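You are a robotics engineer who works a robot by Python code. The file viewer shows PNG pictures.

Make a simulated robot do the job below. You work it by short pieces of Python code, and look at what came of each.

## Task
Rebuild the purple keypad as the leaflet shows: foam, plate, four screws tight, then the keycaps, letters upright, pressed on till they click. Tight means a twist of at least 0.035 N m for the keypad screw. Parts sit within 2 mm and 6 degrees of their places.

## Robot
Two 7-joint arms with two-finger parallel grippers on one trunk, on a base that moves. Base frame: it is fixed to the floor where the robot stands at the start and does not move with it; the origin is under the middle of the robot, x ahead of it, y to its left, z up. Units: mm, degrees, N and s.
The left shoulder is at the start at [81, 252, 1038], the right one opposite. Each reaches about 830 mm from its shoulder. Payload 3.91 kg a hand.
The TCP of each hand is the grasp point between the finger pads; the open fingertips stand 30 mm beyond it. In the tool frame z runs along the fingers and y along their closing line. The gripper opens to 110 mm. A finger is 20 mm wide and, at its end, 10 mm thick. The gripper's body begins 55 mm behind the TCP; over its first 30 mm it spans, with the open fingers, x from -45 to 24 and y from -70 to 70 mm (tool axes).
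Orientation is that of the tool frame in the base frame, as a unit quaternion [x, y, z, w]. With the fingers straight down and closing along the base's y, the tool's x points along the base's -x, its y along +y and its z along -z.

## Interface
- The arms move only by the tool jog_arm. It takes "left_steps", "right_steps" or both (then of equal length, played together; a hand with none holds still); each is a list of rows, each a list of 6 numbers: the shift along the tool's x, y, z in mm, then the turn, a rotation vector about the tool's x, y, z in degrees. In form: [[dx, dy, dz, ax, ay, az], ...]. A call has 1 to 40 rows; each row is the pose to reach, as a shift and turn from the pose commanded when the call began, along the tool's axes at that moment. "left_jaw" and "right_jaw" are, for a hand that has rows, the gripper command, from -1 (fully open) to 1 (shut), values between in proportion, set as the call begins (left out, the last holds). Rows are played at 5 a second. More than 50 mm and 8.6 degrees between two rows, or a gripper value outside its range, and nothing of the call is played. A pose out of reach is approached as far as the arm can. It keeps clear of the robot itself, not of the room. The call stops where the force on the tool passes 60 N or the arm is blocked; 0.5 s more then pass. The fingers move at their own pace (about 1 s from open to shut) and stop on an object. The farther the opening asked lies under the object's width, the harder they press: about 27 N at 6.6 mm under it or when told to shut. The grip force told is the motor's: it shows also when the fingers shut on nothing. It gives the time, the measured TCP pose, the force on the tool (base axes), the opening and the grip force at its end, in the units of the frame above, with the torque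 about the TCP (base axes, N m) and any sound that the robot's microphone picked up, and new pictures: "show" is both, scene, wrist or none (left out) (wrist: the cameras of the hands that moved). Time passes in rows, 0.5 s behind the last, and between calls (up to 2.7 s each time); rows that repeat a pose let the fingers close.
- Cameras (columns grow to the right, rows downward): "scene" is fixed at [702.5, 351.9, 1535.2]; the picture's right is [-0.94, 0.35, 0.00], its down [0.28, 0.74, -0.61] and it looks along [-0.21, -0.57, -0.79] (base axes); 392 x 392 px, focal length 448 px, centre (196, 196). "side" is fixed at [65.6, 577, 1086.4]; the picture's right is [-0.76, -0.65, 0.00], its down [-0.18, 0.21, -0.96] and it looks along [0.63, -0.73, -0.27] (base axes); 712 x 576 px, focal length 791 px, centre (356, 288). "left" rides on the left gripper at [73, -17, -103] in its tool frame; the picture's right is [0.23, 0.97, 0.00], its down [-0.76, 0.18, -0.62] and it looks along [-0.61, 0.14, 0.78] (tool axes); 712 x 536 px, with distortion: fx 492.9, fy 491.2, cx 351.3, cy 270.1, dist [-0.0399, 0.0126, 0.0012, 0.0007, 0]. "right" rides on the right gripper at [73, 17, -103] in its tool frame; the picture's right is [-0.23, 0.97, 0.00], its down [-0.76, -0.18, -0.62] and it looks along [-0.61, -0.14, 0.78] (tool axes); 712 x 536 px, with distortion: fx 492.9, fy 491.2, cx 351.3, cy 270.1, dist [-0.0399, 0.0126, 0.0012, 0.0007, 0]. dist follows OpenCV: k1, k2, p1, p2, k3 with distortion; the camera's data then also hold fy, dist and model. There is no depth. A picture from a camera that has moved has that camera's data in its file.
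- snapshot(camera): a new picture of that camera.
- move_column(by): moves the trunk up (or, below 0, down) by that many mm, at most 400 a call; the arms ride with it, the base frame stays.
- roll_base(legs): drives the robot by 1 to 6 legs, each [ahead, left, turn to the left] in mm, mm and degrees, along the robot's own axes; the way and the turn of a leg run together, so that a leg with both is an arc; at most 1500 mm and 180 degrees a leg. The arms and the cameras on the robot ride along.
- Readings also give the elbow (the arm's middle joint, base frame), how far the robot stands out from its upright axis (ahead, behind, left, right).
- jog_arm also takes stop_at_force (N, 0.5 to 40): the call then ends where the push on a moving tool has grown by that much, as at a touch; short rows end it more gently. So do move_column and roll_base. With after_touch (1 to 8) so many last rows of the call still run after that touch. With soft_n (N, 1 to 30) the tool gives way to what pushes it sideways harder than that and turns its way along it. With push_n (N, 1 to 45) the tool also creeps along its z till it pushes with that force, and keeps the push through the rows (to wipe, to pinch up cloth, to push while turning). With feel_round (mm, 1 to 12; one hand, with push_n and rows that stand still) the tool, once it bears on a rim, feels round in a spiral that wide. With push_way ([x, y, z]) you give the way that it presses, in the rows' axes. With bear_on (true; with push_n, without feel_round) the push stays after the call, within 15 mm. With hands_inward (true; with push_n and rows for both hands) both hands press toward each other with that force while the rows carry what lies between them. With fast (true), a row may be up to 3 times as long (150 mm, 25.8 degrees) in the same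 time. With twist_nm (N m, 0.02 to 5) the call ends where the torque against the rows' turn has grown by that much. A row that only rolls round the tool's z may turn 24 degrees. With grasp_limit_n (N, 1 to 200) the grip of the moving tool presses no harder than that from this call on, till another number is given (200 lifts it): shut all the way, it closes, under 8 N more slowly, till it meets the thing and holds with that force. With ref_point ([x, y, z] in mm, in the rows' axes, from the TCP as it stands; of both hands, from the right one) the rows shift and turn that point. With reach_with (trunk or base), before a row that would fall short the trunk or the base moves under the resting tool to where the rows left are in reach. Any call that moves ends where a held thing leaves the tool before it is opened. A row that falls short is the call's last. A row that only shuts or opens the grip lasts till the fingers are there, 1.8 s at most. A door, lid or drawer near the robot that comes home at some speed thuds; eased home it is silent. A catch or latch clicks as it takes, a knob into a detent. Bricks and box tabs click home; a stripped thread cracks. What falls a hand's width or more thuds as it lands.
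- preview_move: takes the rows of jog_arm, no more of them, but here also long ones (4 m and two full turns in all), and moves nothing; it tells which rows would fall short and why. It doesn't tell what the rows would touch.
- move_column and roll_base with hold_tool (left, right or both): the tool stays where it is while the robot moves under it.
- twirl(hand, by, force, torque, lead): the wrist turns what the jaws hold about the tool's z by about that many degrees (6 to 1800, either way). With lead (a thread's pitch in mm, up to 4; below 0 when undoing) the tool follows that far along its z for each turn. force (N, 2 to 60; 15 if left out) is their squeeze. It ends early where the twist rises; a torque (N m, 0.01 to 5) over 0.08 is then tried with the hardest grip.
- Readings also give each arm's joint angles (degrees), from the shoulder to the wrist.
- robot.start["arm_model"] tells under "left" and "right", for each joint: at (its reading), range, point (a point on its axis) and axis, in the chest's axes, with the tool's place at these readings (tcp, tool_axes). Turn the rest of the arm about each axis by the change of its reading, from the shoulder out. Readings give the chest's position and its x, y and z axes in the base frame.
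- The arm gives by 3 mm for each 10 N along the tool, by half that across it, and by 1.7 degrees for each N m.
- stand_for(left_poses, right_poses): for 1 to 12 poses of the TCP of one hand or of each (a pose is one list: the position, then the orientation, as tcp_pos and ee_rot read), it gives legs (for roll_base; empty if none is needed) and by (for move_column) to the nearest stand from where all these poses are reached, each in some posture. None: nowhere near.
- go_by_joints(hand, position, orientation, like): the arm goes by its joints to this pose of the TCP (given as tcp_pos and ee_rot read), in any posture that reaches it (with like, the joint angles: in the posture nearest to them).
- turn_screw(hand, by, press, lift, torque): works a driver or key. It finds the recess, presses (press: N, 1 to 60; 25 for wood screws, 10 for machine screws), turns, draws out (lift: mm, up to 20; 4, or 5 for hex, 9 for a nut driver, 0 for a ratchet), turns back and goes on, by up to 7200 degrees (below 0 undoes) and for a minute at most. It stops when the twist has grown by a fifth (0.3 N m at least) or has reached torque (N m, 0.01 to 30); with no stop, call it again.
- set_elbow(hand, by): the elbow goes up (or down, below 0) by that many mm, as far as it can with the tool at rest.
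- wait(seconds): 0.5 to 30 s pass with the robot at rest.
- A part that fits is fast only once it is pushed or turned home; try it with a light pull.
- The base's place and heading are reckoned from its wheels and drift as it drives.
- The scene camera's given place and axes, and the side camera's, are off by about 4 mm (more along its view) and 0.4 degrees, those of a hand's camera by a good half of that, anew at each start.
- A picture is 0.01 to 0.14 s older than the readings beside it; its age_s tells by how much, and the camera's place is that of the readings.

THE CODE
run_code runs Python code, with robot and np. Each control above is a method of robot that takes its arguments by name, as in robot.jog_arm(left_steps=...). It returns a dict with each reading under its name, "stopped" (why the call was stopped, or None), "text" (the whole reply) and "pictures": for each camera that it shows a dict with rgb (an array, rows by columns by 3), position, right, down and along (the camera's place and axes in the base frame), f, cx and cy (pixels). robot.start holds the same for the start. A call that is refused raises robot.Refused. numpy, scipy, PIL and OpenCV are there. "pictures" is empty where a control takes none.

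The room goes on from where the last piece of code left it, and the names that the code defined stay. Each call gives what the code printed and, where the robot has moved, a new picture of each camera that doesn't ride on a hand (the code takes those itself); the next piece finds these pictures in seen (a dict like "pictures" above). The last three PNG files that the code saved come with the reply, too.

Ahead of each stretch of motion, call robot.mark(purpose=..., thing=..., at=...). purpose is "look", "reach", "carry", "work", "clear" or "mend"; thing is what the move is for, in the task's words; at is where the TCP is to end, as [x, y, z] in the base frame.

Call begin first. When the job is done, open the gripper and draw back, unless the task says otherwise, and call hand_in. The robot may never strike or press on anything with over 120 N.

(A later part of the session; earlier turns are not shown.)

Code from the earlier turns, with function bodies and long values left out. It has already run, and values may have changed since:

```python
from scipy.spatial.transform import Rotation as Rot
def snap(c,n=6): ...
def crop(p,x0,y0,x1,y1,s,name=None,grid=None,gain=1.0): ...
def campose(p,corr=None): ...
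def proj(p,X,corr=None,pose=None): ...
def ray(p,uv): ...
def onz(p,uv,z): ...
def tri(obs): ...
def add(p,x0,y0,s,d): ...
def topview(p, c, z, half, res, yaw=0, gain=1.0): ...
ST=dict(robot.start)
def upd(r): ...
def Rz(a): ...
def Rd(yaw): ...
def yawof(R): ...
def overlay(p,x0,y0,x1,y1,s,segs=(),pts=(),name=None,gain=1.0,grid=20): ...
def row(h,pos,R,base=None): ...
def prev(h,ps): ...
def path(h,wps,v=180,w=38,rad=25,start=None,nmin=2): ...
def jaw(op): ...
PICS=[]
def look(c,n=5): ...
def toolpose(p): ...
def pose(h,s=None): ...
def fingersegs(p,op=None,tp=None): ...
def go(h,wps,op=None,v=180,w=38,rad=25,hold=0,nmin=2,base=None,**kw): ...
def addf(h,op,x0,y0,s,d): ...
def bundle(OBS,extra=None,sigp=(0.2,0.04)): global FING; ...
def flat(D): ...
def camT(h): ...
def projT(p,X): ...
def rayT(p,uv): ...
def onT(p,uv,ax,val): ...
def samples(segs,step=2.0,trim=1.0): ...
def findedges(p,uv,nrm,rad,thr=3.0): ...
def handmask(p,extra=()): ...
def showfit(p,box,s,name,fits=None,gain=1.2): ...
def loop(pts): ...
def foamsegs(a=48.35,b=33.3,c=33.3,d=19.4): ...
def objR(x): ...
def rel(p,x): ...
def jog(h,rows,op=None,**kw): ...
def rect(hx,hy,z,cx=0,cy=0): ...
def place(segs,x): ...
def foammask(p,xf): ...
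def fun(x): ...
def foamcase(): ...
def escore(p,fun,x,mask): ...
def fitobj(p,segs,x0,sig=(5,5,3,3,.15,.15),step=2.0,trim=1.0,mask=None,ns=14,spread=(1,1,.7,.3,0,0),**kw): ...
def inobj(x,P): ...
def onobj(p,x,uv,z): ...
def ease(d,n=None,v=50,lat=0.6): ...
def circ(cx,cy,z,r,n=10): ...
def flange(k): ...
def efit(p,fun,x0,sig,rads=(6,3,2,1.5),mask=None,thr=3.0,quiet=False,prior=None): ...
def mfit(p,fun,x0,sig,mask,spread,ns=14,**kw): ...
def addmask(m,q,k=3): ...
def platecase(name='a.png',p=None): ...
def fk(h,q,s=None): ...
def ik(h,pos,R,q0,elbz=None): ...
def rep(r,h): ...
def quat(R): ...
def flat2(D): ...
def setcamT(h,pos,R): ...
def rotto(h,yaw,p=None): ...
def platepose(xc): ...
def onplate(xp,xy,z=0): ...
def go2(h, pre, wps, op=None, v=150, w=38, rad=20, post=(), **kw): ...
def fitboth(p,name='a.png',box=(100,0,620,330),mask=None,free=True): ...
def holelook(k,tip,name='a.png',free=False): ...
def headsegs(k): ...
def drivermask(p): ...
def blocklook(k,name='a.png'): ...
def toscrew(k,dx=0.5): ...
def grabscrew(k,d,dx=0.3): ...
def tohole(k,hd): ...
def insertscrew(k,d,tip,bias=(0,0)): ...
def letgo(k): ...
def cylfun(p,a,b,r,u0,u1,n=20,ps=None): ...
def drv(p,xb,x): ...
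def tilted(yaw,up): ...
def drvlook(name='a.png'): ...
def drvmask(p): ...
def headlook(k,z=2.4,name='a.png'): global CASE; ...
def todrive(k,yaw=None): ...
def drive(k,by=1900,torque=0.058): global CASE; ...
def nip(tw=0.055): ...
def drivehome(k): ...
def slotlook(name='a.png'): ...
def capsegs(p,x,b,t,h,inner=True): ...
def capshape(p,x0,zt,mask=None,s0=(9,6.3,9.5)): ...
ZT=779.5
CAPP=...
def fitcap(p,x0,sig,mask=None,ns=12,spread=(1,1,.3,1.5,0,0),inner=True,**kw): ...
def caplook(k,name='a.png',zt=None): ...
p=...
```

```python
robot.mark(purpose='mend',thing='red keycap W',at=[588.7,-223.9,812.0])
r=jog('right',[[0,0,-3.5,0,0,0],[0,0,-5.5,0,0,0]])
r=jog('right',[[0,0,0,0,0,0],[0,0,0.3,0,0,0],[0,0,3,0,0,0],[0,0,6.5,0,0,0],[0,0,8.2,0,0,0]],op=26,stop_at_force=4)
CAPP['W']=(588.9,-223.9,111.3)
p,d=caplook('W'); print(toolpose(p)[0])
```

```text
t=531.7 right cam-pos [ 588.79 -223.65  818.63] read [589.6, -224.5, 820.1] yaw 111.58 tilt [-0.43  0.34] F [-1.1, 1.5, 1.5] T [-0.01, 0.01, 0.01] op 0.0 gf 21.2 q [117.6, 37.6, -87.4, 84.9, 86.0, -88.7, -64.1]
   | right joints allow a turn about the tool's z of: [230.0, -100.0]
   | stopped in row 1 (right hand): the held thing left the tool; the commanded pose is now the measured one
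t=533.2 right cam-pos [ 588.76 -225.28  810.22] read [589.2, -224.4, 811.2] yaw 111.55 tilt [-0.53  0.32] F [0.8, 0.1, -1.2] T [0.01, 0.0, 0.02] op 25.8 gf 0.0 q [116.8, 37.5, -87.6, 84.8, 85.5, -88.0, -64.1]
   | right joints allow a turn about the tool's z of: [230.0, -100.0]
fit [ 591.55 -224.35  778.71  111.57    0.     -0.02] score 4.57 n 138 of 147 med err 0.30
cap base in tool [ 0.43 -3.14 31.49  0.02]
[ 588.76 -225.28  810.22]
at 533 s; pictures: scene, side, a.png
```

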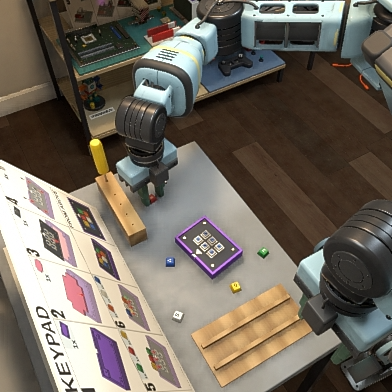

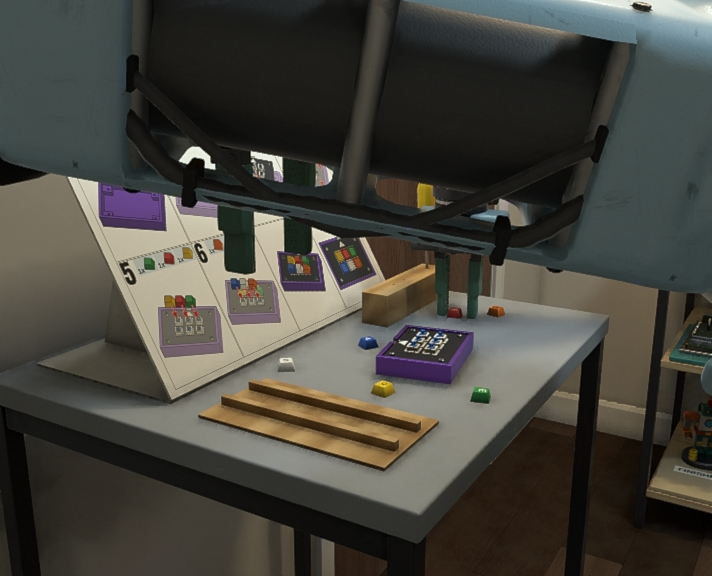

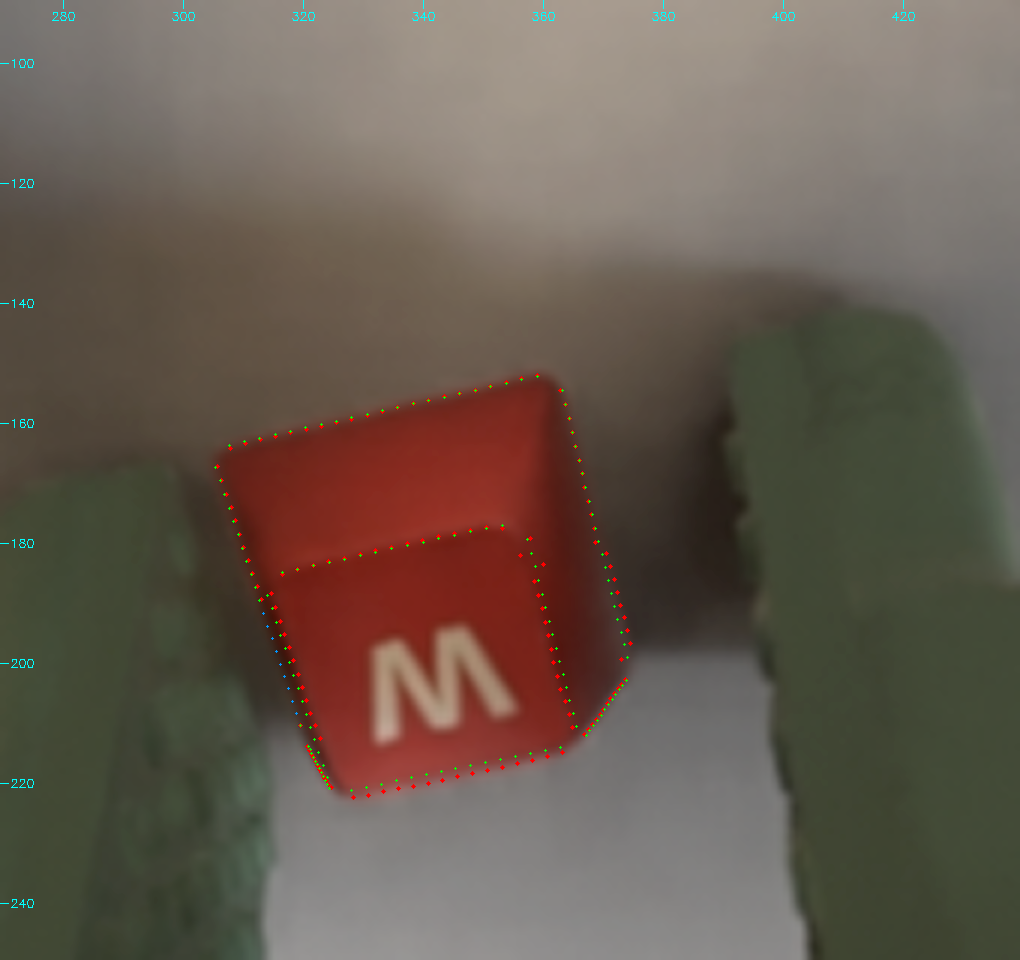

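```python
r=jog('right',[[0.2,-2.0,-1.0,0,0,0]]+[[0.3,-2.8,-1.4,0,0,0]]*6,op=0,grasp_limit_n=3)
CAPP['W']=(591.3,-224.3,111.5)
pa,d=caplook('W'); crop(pa,290,130,420,240,8,'b.png',gain=1.8)
r=upd(robot.wait(seconds=1.5)); rep(r,'right')
pb,d=caplook('W'); crop(pb,290,130,420,240,8,'c.png',gain=1.8)
```

```text
t=535.3 right cam-pos [ 591.11 -224.03  812.89] read [591.9, -223.9, 812.8] yaw 111.63 tilt [-0.1   0.36] F [-0.5, 0.0, 2.2] T [0.02, -0.01, 0.0] op 16.0 gf 3.3 q [116.9, 37.3, -87.4, 84.3, 85.4, -88.0, -64.5]
   | right_mean force: [-0.18, 0.01, 2.54]
   | right joints allow a turn about the tool's z of: [240.0, -100.0]
fit [ 590.7  -223.91  779.8   111.35   -0.     -0.03] score 4.82 n 62 of 147 med err 0.16
cap base in tool [-0.05  0.36 33.08 -0.28]
t=536.8 right cam-pos [ 591.15 -223.84  812.88] read [591.8, -223.7, 812.7] yaw 111.64 tilt [-0.13  0.35] F [0.0, 0.2, 1.8] T [0.03, -0.03, -0.01] op 16.0 gf 3.7 q [116.9, 37.3, -87.4, 84.3, 85.4, -88.1, -64.5]
   | right_mean force: [0.67, -0.24, 1.94]
fit [ 590.77 -223.9   779.86  111.4     0.     -0.03] score 4.84 n 61 of 147 med err 0.19
cap base in tool [ 0.13  0.38 33.03 -0.25]
at 537 s; pictures: scene, side, b.png, a.png, c.png
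```

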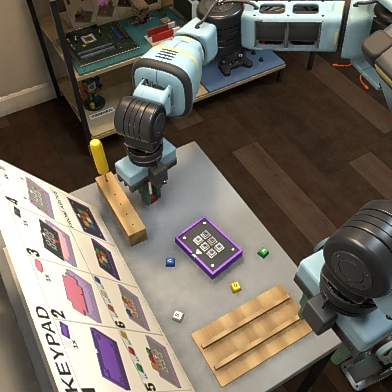

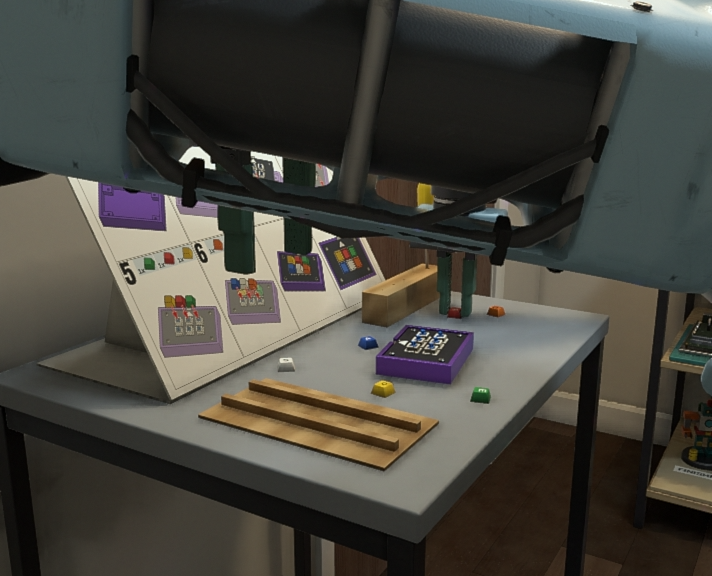

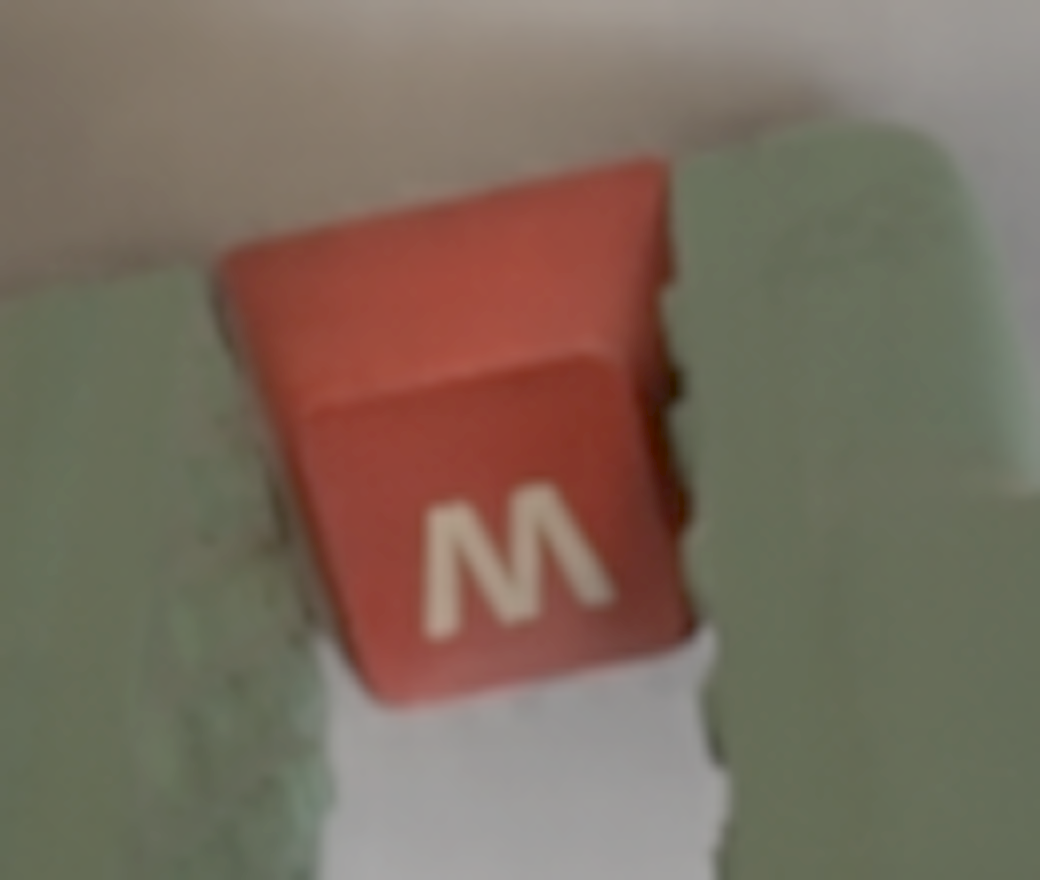

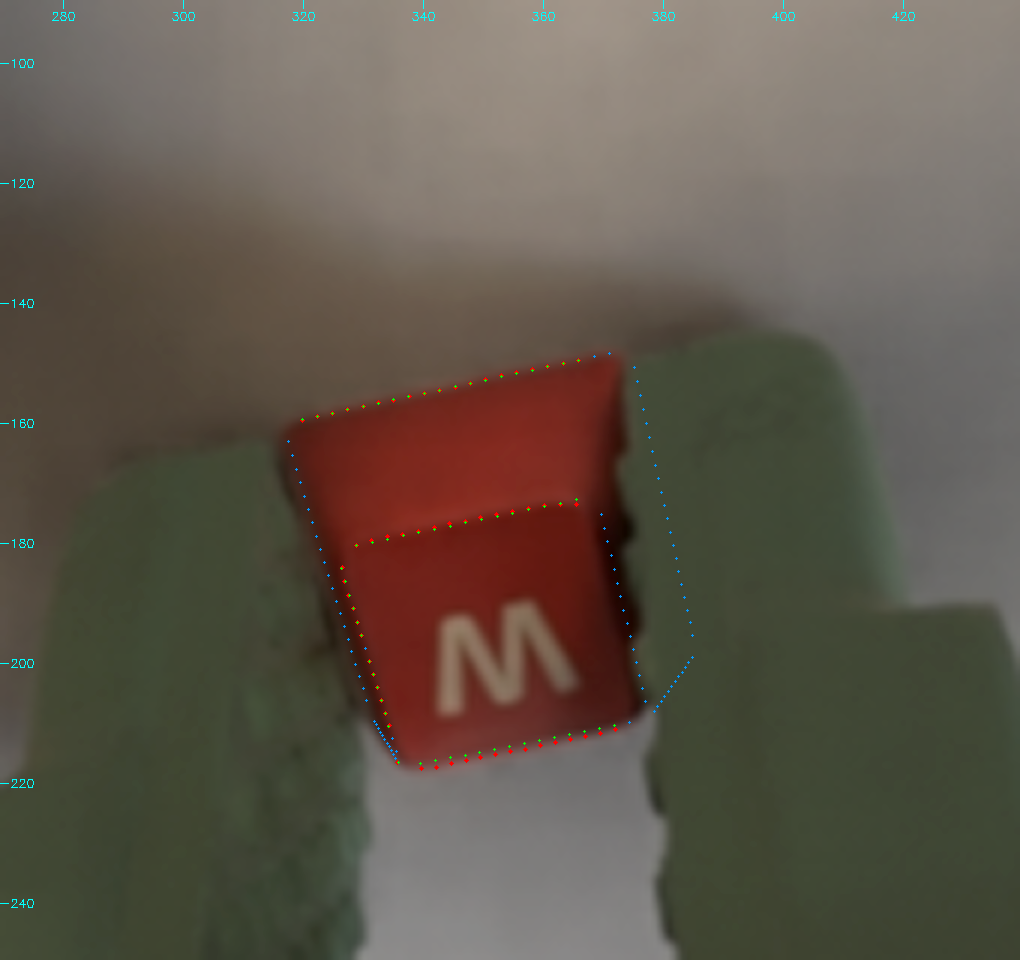

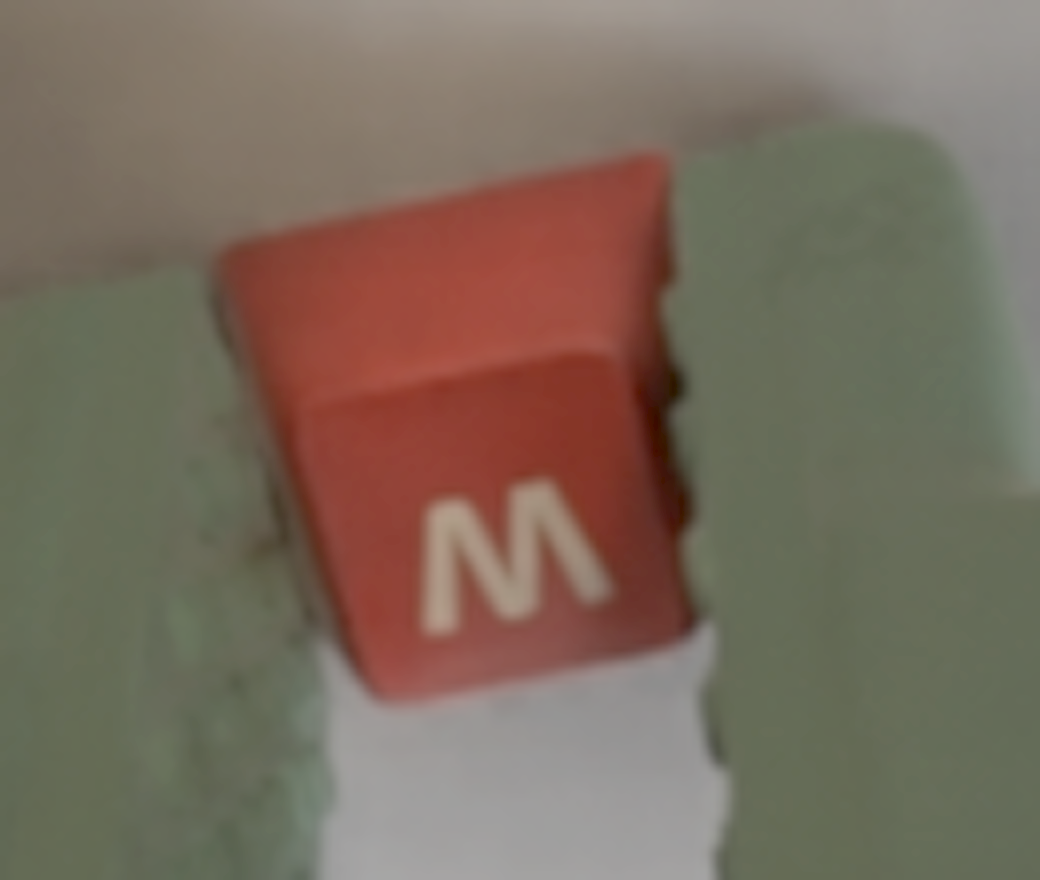

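```python
robot.mark(purpose='carry',thing='red keycap W',at=[532.6,-64.8,840.0])
def heldcap(d0,name=None,n=4,sig=(1.5,.6,1.5,1,.15,.15),p=None):
    p=p or look('right',n); t,R=toolpose(p)
    x=fitcap(p,np.r_[t+R@np.array(d0[:3],float),yawof(R)],sig,ns=6,spread=(.6,.3,.6,.3,0,0)); d=rel(p,x); print('held cap in tool',d,'op',ST['right_opening'])
    if name: showfit(p,(290,120,420,240),8,name,gain=1.6)
    return p,d
r=jog('right',[[0,0,-2,0,0,0],[0,0,-3.5,0,0,0]])
pa,d=heldcap([0.1,0.3,33.2],'a.png')
r=upd(robot.wait(seconds=2)); rep(r,'right')
pb,d=heldcap([0.1,0.3,33.4],'b.png')
```

```text
t=538.2 right cam-pos [ 589.07 -223.7   816.37] read [592.4, -223.6, 817.9] yaw 111.55 tilt [-0.07  0.43] F [-0.3, -0.6, 3.6] T [-0.01, 0.01, -0.01] op 13.4 gf 10.3 q [117.2, 37.3, -87.2, 84.5, 85.6, -88.5, -64.4]
   | right joints allow a turn about the tool's z of: [240.0, -100.0]
fit [ 590.28 -224.26  781.1   111.68   -0.     -0.04] score 4.99 n 45 of 147 med err 0.11
held cap in tool [ 1.23 -0.87 35.26  0.12] op 13.4
t=540.2 right cam-pos [ 589.08 -223.63  816.43] read [592.4, -223.6, 818.0] yaw 111.55 tilt [-0.01  0.4 ] F [0.3, 0.2, 4.2] T [-0.04, 0.01, 0.01] op 13.4 gf 2.7 q [117.2, 37.3, -87.1, 84.5, 85.5, -88.5, -64.3]
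   | right_mean force: [-0.24, 0.02, 4.11]
fit [ 590.36 -224.22  781.05  111.66   -0.     -0.04] score 4.99 n 45 of 147 med err 0.14
held cap in tool [ 1.25 -0.9  35.37  0.12] op 13.4
at 540 s; pictures: scene, side, a.png, b.png
```

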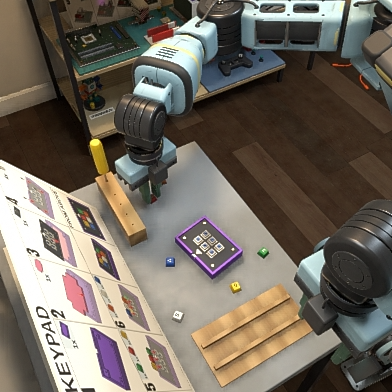

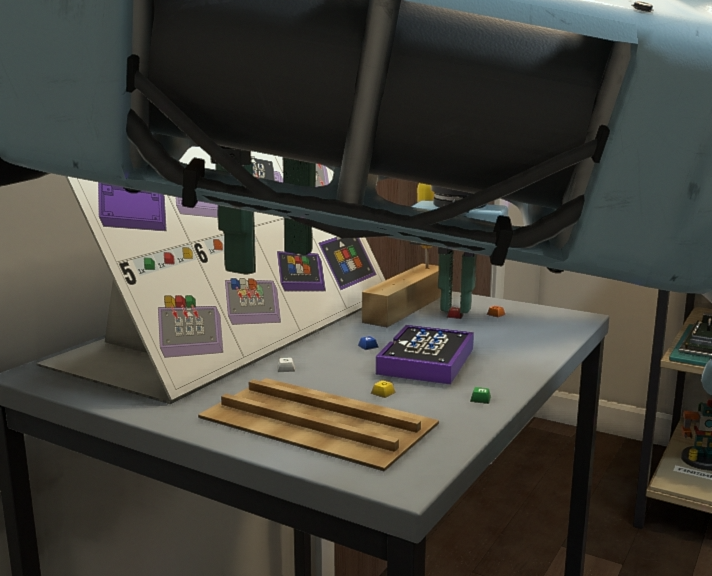

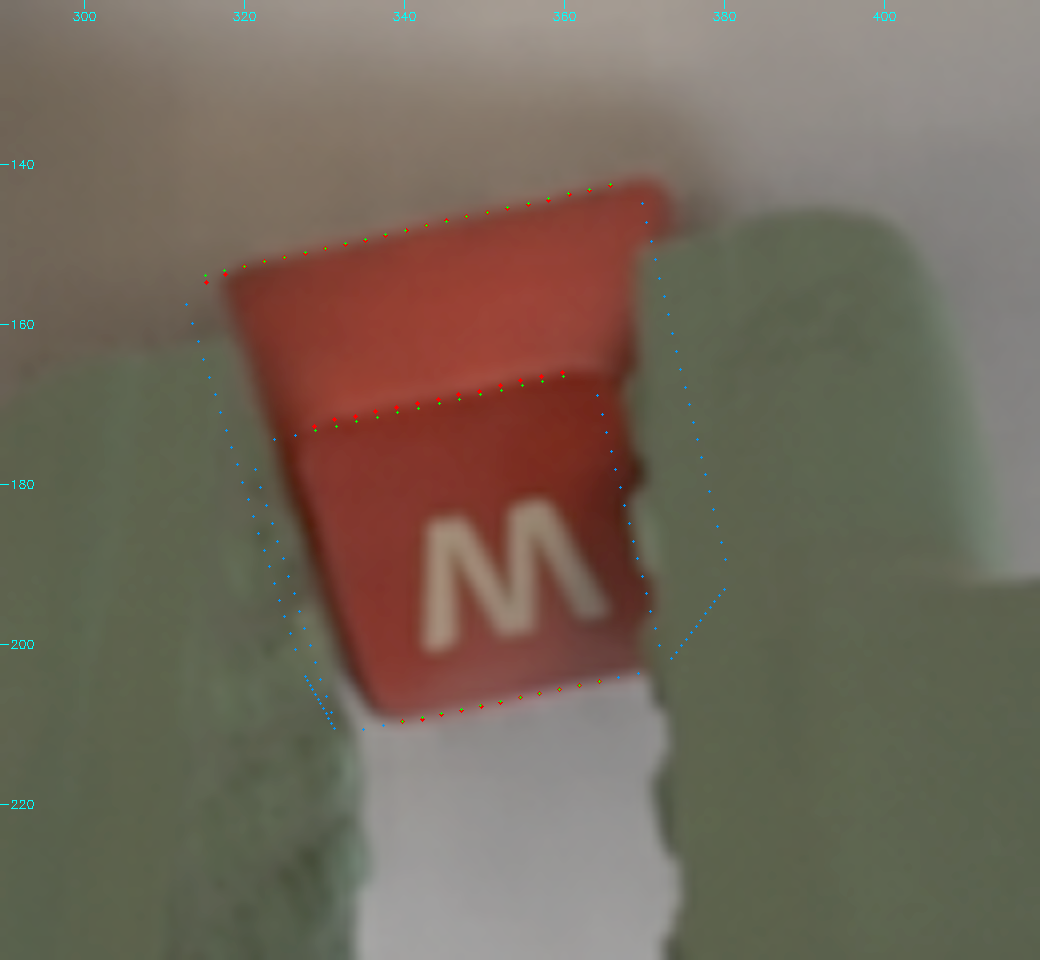

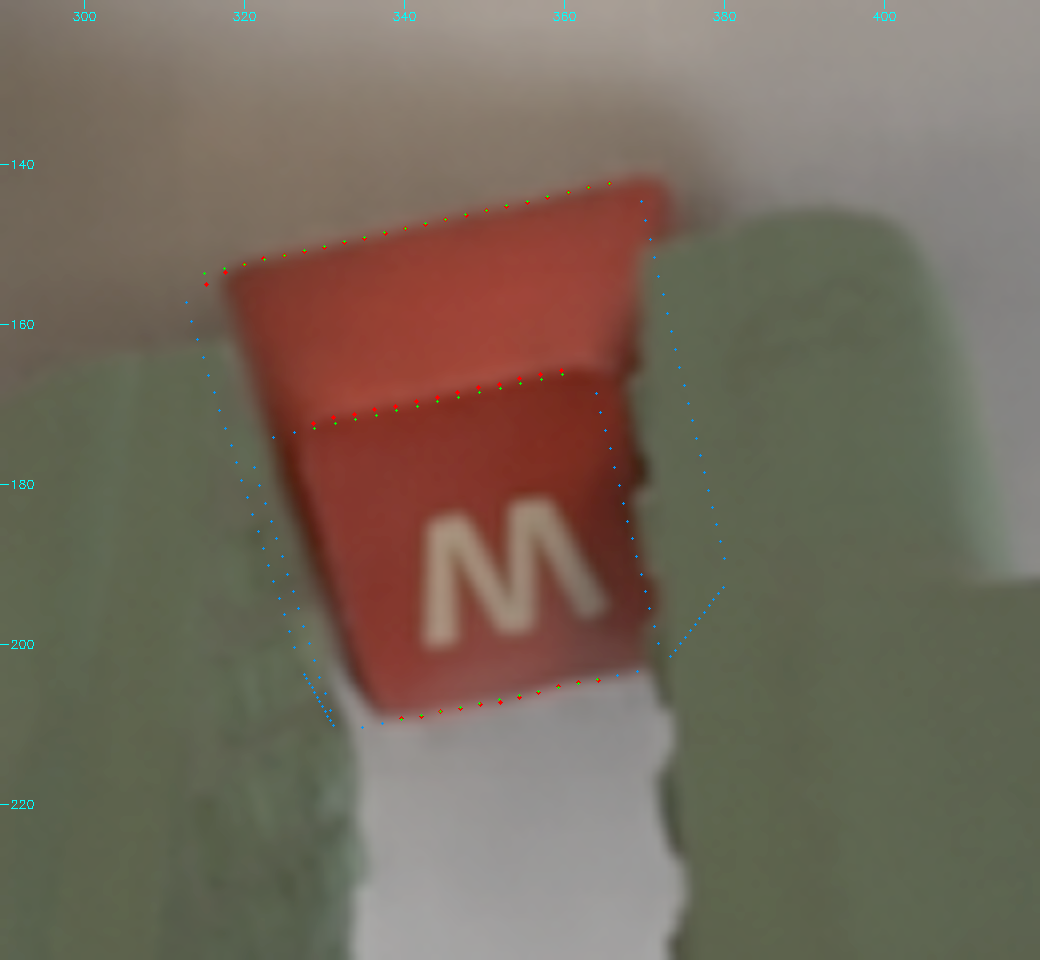

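```python
last=None
for q in PICS:
    s=q['st']; k=(s.get('time_s'))
    if k!=last: print(k, 'L',s['left_opening'],s['left_grasp_force'],'R',s['right_opening'],s['right_grasp_force'],s['right_force'])
    last=k
for i in range(2):
    r=upd(robot.wait(seconds=2)); rep(r,'right')
print(r['text'])
```

```text
2.3 L 110.2 0.2 R 109.9 0.0 [-0.4, 0.0, 0.2]
3.6 L 102.8 0.1 R 109.9 0.1 [0.4, 0.1, -1.2]
5.1 L 96.6 8.0 R 109.9 0.0 [0.1, 0.0, 0.3]
7.5 L 96.6 8.0 R 109.9 0.1 [-0.4, -0.2, 0.0]
8.3 L 96.6 7.9 R 109.9 0.1 [-0.8, -0.8, -0.2]
10.4 L 96.5 8.1 R 109.9 0.1 [-0.8, -0.1, 0.2]
11.0 L 102.5 0.4 R 109.9 0.0 [-0.1, -0.9, -0.1]
13.5 L 66.7 0.2 R 109.9 0.1 [-0.2, 0.4, -0.5]
14.7 L 63.6 0.0 R 109.9 0.0 [0.4, -0.4, 0.2]
15.6 L 49.4 13.3 R 109.9 0.0 [-0.4, -0.1, -0.3]
18.2 L 49.4 13.2 R 109.9 0.0 [0.3, 0.9, 0.1]
19.3 L 49.4 13.2 R 109.9 0.0 [0.5, 0.9, -0.3]
19.9 L 49.4 13.4 R 109.9 0.1 [0.0, 0.2, -0.2]
20.6 L 49.4 12.8 R 109.9 0.0 [0.4, 0.2, -0.4]
22.9 L 49.4 13.7 R 109.9 0.1 [0.8, 0.5, 0.1]
26.1 L 49.4 13.4 R 109.9 0.0 [-0.1, 0.4, 0.0]
26.7 L 57.5 0.1 R 109.9 0.0 [0.8, 0.5, 0.1]
34.6 L 57.5 0.0 R 109.9 0.0 [-0.3, -0.4, 0.3]
38.2 L 57.5 0.0 R 17.4 0.0 [0.0, 0.3, 0.5]
39.4 L 57.5 0.1 R 17.5 0.1 [1.2, 0.4, 1.6]
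40.7 L 57.5 0.0 R 12.9 0.0 [-0.5, 0.4, 0.4]
41.7 L 57.5 0.1 R 4.8 17.1 [-0.3, -1.0, -0.6]
44.4 L 57.5 0.2 R 4.8 16.8 [0.5, 0.6, 0.1]
45.6 L 57.5 0.1 R 4.8 17.1 [0.5, -0.5, 0.0]
47.8 L 57.5 0.2 R 4.8 16.7 [0.2, -0.5, -0.2]
48.4 L 57.5 0.0 R 13.8 0.1 [-0.2, 0.3, -0.2]
50.8 L 57.5 0.0 R 17.1 0.0 [-0.6, 0.8, 0.1]
52.1 L 57.5 0.1 R 17.1 0.1 [-0.3, -0.4, 0.2]
53.4 L 57.5 0.0 R 4.9 16.8 [0.3, -0.1, -0.3]
56.3 L 57.5 0.0 R 4.9 16.7 [0.0, 0.1, -0.7]
57.4 L 57.5 0.1 R 4.9 17.1 [-0.1, 0.1, -0.6]
59.6 L 57.5 0.0 R 4.9 16.8 [0.4, -0.3, -0.7]
60.2 L 57.5 0.1 R 13.6 0.1 [-0.3, 0.4, 1.1]
62.9 L 57.5 0.1 R 16.8 0.1 [0.2, 0.5, 0.0]
64.2 L 57.5 0.0 R 16.8 0.1 [-0.4, 0.2, 0.3]
64.9 L 57.5 0.0 R 16.8 0.0 [0.5, -1.1, -0.1]
70.0 L 57.5 0.0 R 4.7 17.1 [-0.1, -0.7, -0.4]
71.1 L 57.5 0.1 R 4.7 16.2 [0.7, 0.4, -0.7]
73.8 L 57.5 0.1 R 4.7 16.7 [0.6, 0.3, -0.5]
74.4 L 57.5 0.0 R 13.9 0.1 [-0.6, -0.4, 0.4]
77.7 L 57.5 0.1 R 16.6 0.0 [-0.2, 0.6, 0.3]
79.0 L 57.5 0.0 R 16.6 0.1 [-0.2, -0.6, -0.8]
79.9 L 57.5 0.1 R 16.7 0.1 [-1.0, -2.3, 2.0]
84.7 L 57.5 0.0 R 4.8 16.6 [-0.9, 1.7, 1.2]
85.7 L 57.5 0.0 R 4.8 17.2 [-0.1, -0.7, -0.5]
88.1 L 57.5 0.0 R 4.8 17.2 [0.6, -0.5, -0.6]
88.7 L 57.5 0.1 R 13.8 0.1 [0.1, 0.9, 0.1]
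92.3 L 57.5 0.0 R 42.0 0.1 [0.2, -0.1, 0.0]
94.1 L 57.5 0.1 R 42.0 0.1 [-0.1, 0.1, 0.4]
94.8 L 57.5 0.0 R 21.3 27.1 [0.4, 0.4, -0.3]
98.7 L 57.5 0.1 R 21.3 27.4 [-0.9, -0.9, -0.4]
99.7 L 57.5 0.1 R 21.3 26.9 [-0.5, -0.2, -0.2]
154.8 L 57.5 0.0 R 21.3 27.5 [-0.5, 0.4, -0.3]
202.3 L 57.5 0.0 R 21.3 27.1 [-0.1, 0.2, -0.9]
204.5 L 57.5 0.1 R 21.3 26.8 [0.0, 0.1, -0.6]
207.1 L 57.5 0.1 R 21.3 27.6 [0.4, -0.4, 0.1]
263.6 L 57.5 0.0 R 21.3 26.6 [0.2, 0.5, -0.3]
310.8 L 57.5 0.1 R 21.3 26.9 [-0.2, 0.3, -0.5]
317.3 L 57.5 0.0 R 21.3 26.9 [0.5, -0.4, -0.3]
321.6 L 57.5 0.0 R 21.3 26.9 [0.0, 0.9, -1.1]
322.3 L 57.5 0.0 R 21.3 26.9 [0.2, -0.6, 0.1]
384.3 L 57.5 0.0 R 21.3 26.9 [0.2, -0.2, 0.4]
410.9 L 57.5 0.0 R 21.3 26.9 [-0.1, -0.3, 0.2]
415.8 L 57.5 0.0 R 21.3 27.0 [0.0, 0.1, -0.7]
416.7 L 57.5 0.2 R 21.3 26.7 [0.5, 0.3, -1.0]
474.0 L 57.5 0.1 R 21.6 27.1 [0.0, 0.1, -1.1]
509.9 L 57.5 0.1 R 21.6 26.7 [-1.0, 0.4, -0.2]
516.1 L 57.5 0.0 R 21.6 27.2 [0.3, 0.0, 0.0]
517.1 L 57.5 0.2 R 21.6 27.3 [0.7, 0.0, -1.6]
520.3 L 57.5 0.1 R 21.6 27.2 [-0.5, 0.2, -1.3]
524.2 L 57.5 0.0 R 42.3 0.1 [0.5, -0.1, -0.5]
525.9 L 57.5 0.1 R 30.3 0.0 [-0.1, 0.2, -0.3]
526.9 L 57.5 0.1 R 30.3 0.1 [0.2, -0.1, -0.5]
528.4 L 57.5 0.0 R 12.8 14.3 [0.3, -0.4, 4.2]
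529.9 L 57.5 0.1 R 0.0 21.3 [-1.0, -0.1, 8.3]
531.4 L 57.5 0.0 R 0.0 20.9 [-2.1, -1.1, 6.9]
533.2 L 57.5 0.1 R 25.8 0.0 [0.8, 0.1, -1.2]
535.3 L 57.5 0.0 R 16.0 3.3 [-0.5, 0.0, 2.2]
536.8 L 57.5 0.0 R 16.0 3.7 [0.0, 0.2, 1.8]
538.2 L 57.5 0.1 R 13.4 10.3 [-0.3, -0.6, 3.6]
540.2 L 57.5 0.0 R 13.4 2.7 [0.3, 0.2, 4.2]
t=542.2 right cam-pos [ 589.08 -223.63  816.43] read [592.4, -223.6, 818.0] yaw 111.55 tilt [-0.01  0.41] F [-0.4, -0.4, 3.8] T [-0.03, -0.01, -0.02] op 13.4 gf 2.1 q [117.2, 37.3, -87.1, 84.5, 85.5, -88.5, -64.3]
   | right_mean force: [-0.3, -0.03, 4.16]
t=544.2 right cam-pos [ 589.08 -223.63  816.43] read [592.4, -223.6, 818.0] yaw 111.55 tilt [-0.01  0.41] F [-0.3, 0.1, 4.1] T [-0.05, 0.01, -0.01] op 13.4 gf 2.6 q [117.2, 37.3, -87.1, 84.5, 85.5, -88.5, -64.3]
   | right_mean force: [-0.13, -0.02, 4.17]
time_s: 544.2
left_tcp_pos: [470.1, 199.8, 977.6]
left_ee_rot: [-0.085, 0.996, 0.0, 0.005]
left_force: [-1.2, -0.5, 0.1]
left_mean force: [-0.05, 0.08, -0.11]
left_torque: [0.02, 0.0, 0.04]
left_opening: 57.5
left_grasp_force: 0.0
left_joint angles: [135.4, 45.1, -83.4, 111.2, -76.7, 100.7, -102.4]
left_elbow: [328.8, 466.1, 1099.0]
right_tcp_pos: [592.4, -223.6, 818.0]
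right_ee_rot: [0.827, -0.563, -0.002, -0.002]
right_force: [-0.3, 0.1, 4.1]
right_mean force: [-0.13, -0.02, 4.17]
right_torque: [-0.05, 0.01, -0.01]
right_opening: 13.4
right_grasp_force: 2.6
right_joint angles: [117.2, 37.3, -87.1, 84.5, 85.5, -88.5, -64.3]
right_elbow: [362.6, -428.1, 1018.4]
trunk travel left (down, up): [-307.0, 208.0]
robot x, y, heading: [-2.3, -0.8, 0.2]
stands out: [652.0, 315.0, 534.0, 499.0]
chest position: [61.6, 1.6, 1056.3]
chest axes: [[0.8364, -0.0001, -0.5481], [0.0, 1.0, -0.0001], [0.5481, 0.0001, 0.8364]]
at 544 s; pictures: scene, side
```

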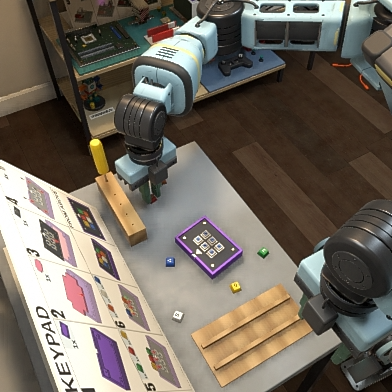

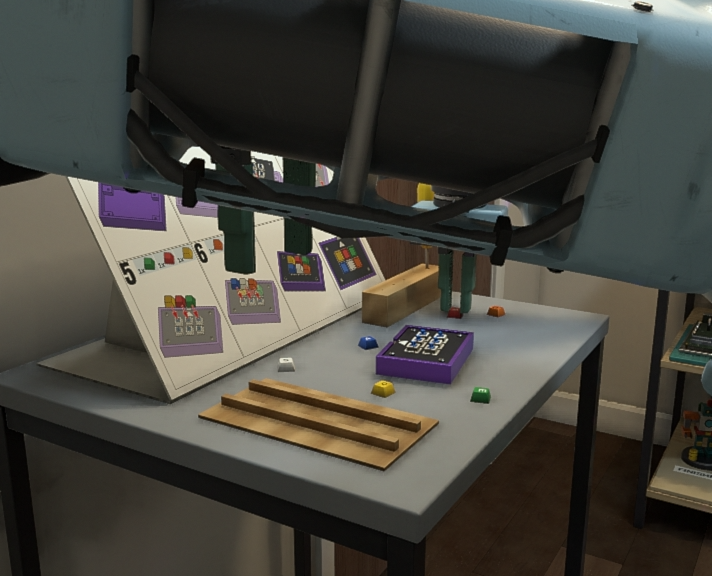

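```python
q=[q for q in PICS if q['cam']=='right' and abs(q['st']['time_s']-525.9)<0.05][-1]
t,R=toolpose(q); o=30.1/2
segs=[]
for sy in(-1,1):
    P=[np.array([x,sy*o,z]) for x,z in[(10,10),(10,30),(-10,30),(-10,10)]]
    segs+=[(t+R@P[i],t+R@P[i+1]) for i in range(3)]
    segs+=[(t+R@np.array([10,sy*o,30]),t+R@np.array([10,sy*(o+10),30]))]
overlay(q,240,130,460,290,5,segs,[],'a.png',gain=2.2)
crop(q,250,150,330,270,9,'b.png',gain=3)
```

```text
at 544 s; pictures: a.png, b.png
```

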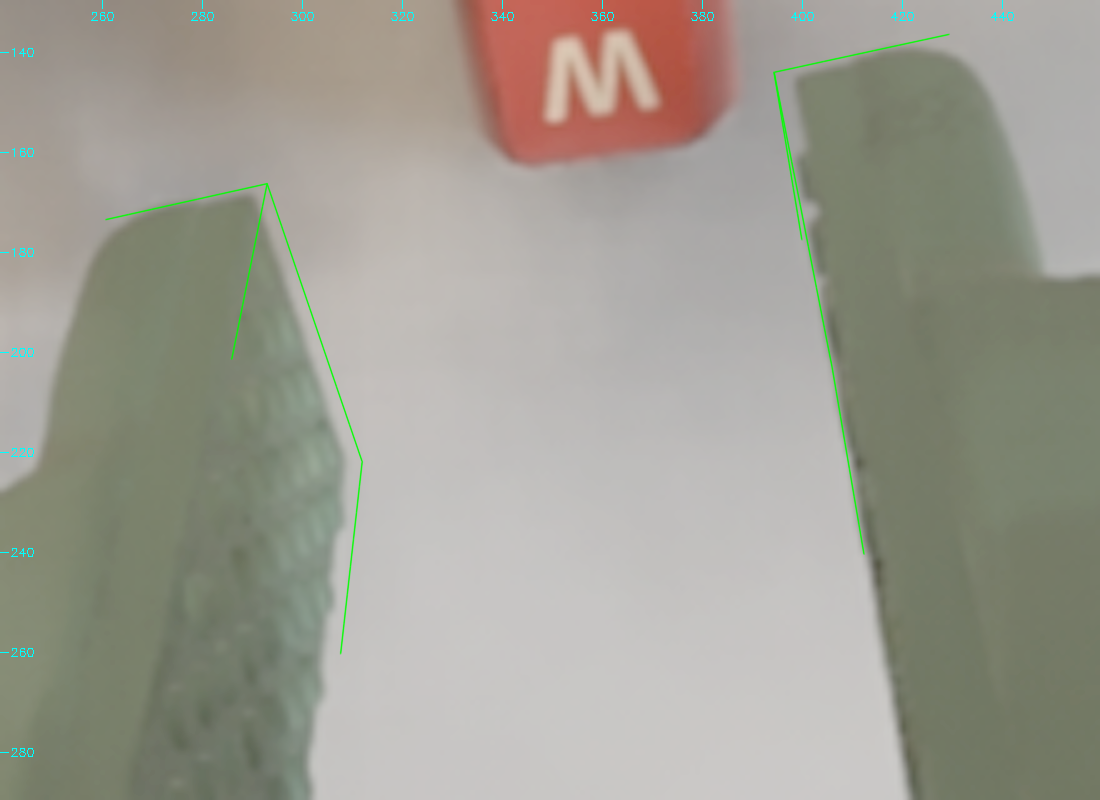

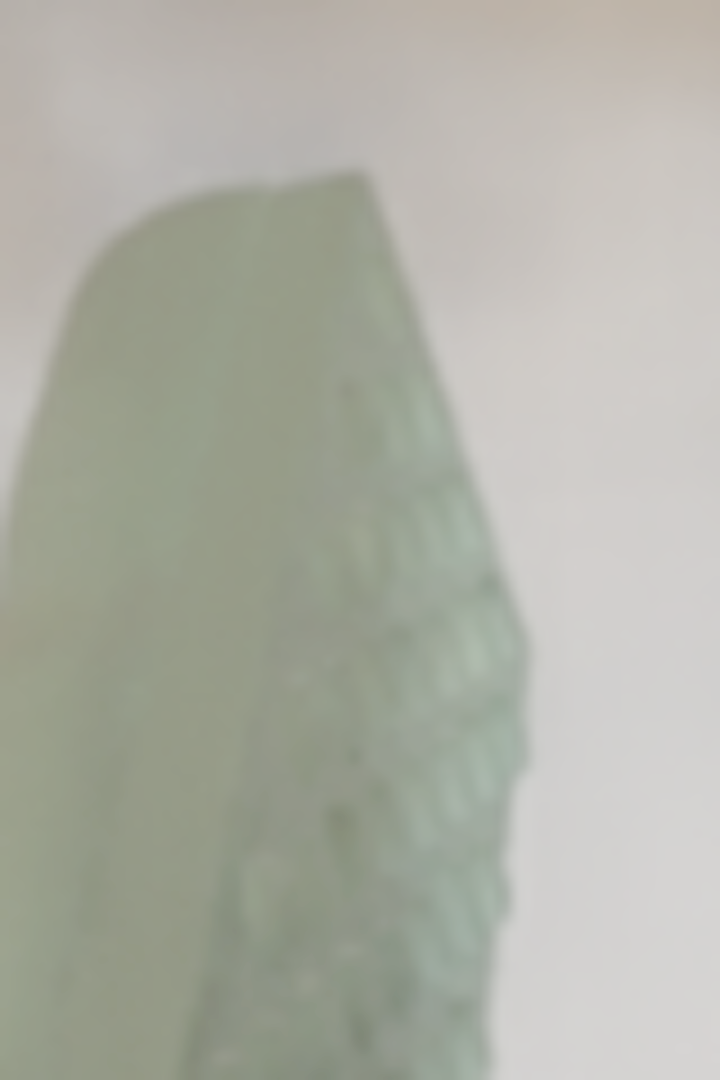

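```python
AL=10.
def Rp(yaw,al=None): return Rd(yaw)@Rot.from_rotvec([0,-np.radians(AL if al is None else al),0]).as_matrix()
CORN=np.array([10.,0,30])
def yawy(R): return np.degrees(np.arctan2(-R[0,1],R[1,1]))
def relc(p,x):
    # object base relative to the pinch point, in level hand axes (x to the camera side, y closing, z down)
    t,R=toolpose(p); y=yawy(R); return np.r_[Rd(y).T@(np.array(x[:3])-t-R@CORN),(x[3]-y+45)%90-45]
def caplook2(k,name='a.png',box=(280,80,430,220)):
    p=look('right',6); c=CAPP[k]
    x=fitcap(p,[c[0],c[1],ZT,c[2]],(3,3,.8,4,.15,.15)); d=relc(p,x); print('cap base from pinch point',d)
    showfit(p,box,7,name,gain=1.5); return p,x,d
robot.mark(purpose='mend',thing='red keycap W',at=[589.2,-219.7,815.5])
r=jog('right',[[0,0,0,0,0,0],[-1.3,0,0,0,-3,0],[-3.2,0,0,0,-7.5,0],[-4.3,0,0,0,-10,0]],op=26)
CAPP['W']=(590.6,-224.0,111.5)
p,x,d=caplook2('W')
```

```text
t=546.1 right cam-pos [ 589.45 -218.74  815.96] read [590.3, -220.7, 816.6] yaw 111.70 tilt [-4.17  9.6 ] F [-0.4, -0.7, -0.1] T [-0.02, 0.04, -0.04] op 26.5 gf 0.0 q [114.3, 38.3, -83.0, 80.7, 92.8, -86.8, -69.8]
   | right joints allow a turn about the tool's z of: [240.0, -100.0]
fit [ 589.28 -223.49  780.    111.55    0.03   -0.04] score 4.41 n 138 of 147 med err 0.46
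cap base from pinch point [-0.01  1.73  4.64 -0.14]
at 546 s; pictures: scene, side, a.png
```

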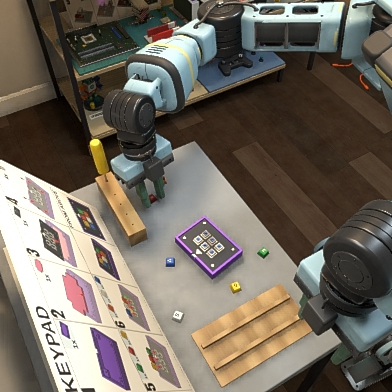

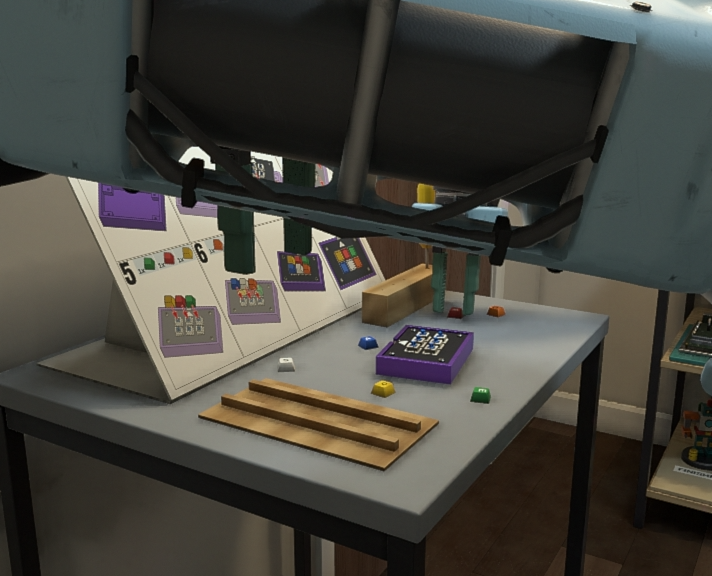

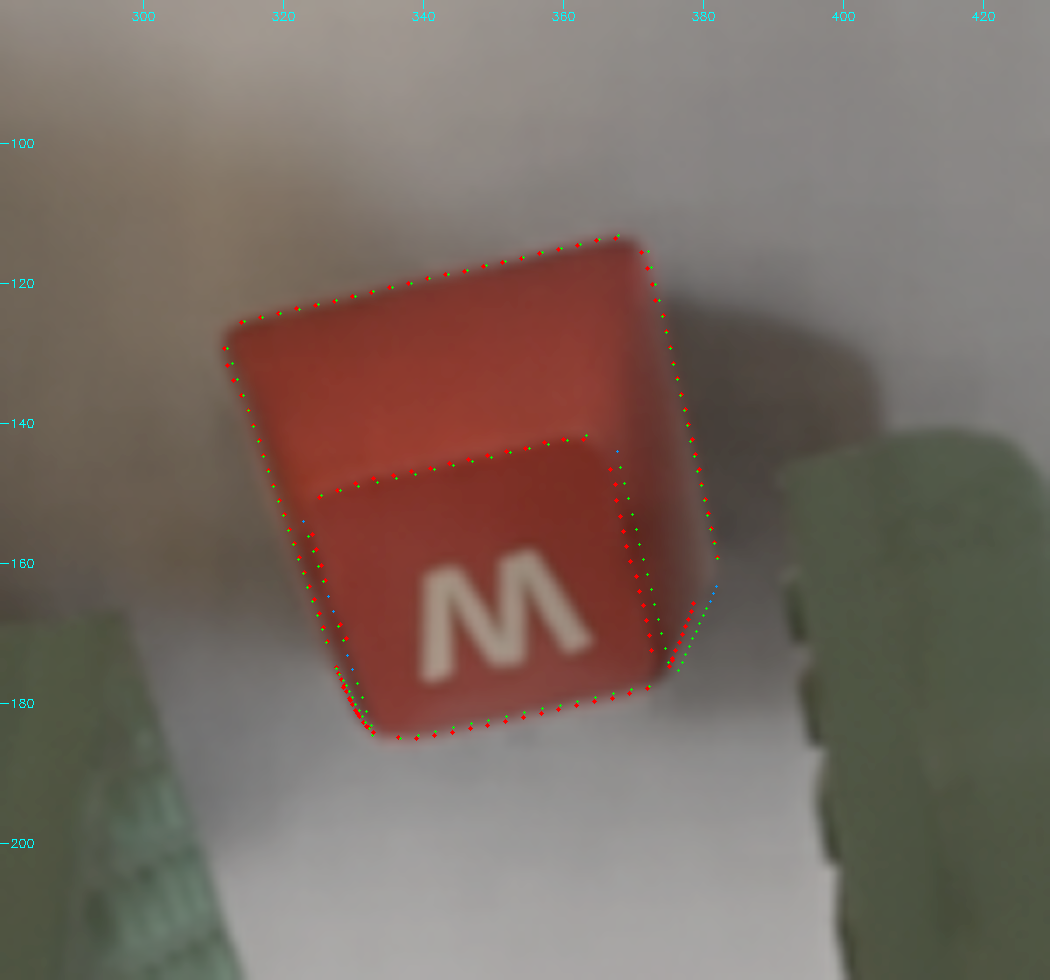

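```python
def lvl(h,ds,op=None,**kw):
    # rows given in level hand axes (x,y,z down, yaw change), turning about the pinch point
    t,R=pose(h); L=Rd(yawy(R)); rows=[]
    for d in ds:
        d=np.r_[d,0][:4]; Rn=Rz(d[3])@R; rows.append(row(h,t+R@CORN+L@d[:3]-Rn@CORN,Rn,(t,R)))
    return jog(h,rows,op=op,**kw)
r=jog('right',[[0,0,0,0,0,0]]*5,op=0,grasp_limit_n=5)
pa=look('right',4); crop(pa,280,80,430,220,7,'a.png',gain=1.6)
if r['right_mean force'][2]<1.2:
    r=lvl('right',[[0,0,-1.5],[0,0,-3],[0,0,-4]])
    pb=look('right',4); crop(pb,280,80,430,220,7,'b.png',gain=1.6)
    r=upd(robot.wait(seconds=2)); rep(r,'right')
    pc=look('right',4); crop(pc,280,80,430,220,7,'c.png',gain=1.6)
```

```text
t=548.0 right cam-pos [ 589.31 -218.67  815.94] read [590.2, -220.6, 816.7] yaw 111.70 tilt [-4.18  9.65] F [-0.1, 0.5, -0.7] T [-0.02, 0.01, -0.02] op 14.4 gf 3.4 q [114.3, 38.3, -83.0, 80.7, 92.8, -86.8, -69.8]
   | right_mean force: [-0.17, 0.01, 0.04]
   | right joints allow a turn about the tool's z of: [240.0, -100.0]
t=548.9 right cam-pos [ 590.84 -219.82  819.67] read [589.9, -219.1, 820.7] yaw 111.71 tilt [-4.09  9.62] F [0.1, 0.1, -0.2] T [-0.02, 0.01, 0.03] op 14.4 gf 3.4 q [114.6, 38.4, -82.8, 81.0, 93.0, -87.2, -69.6]
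   | right joints allow a turn about the tool's z of: [240.0, -100.0]
t=550.9 right cam-pos [ 590.88 -219.62  819.68] read [589.9, -218.9, 820.7] yaw 111.73 tilt [-4.11  9.62] F [0.5, 0.3, 0.0] T [0.01, 0.01, -0.02] op 14.4 gf 3.4 q [114.6, 38.4, -82.8, 81.0, 93.0, -87.2, -69.6]
   | right_mean force: [-0.14, 0.09, -0.09]
at 551 s; pictures: scene, side, a.png, b.png, c.png
```

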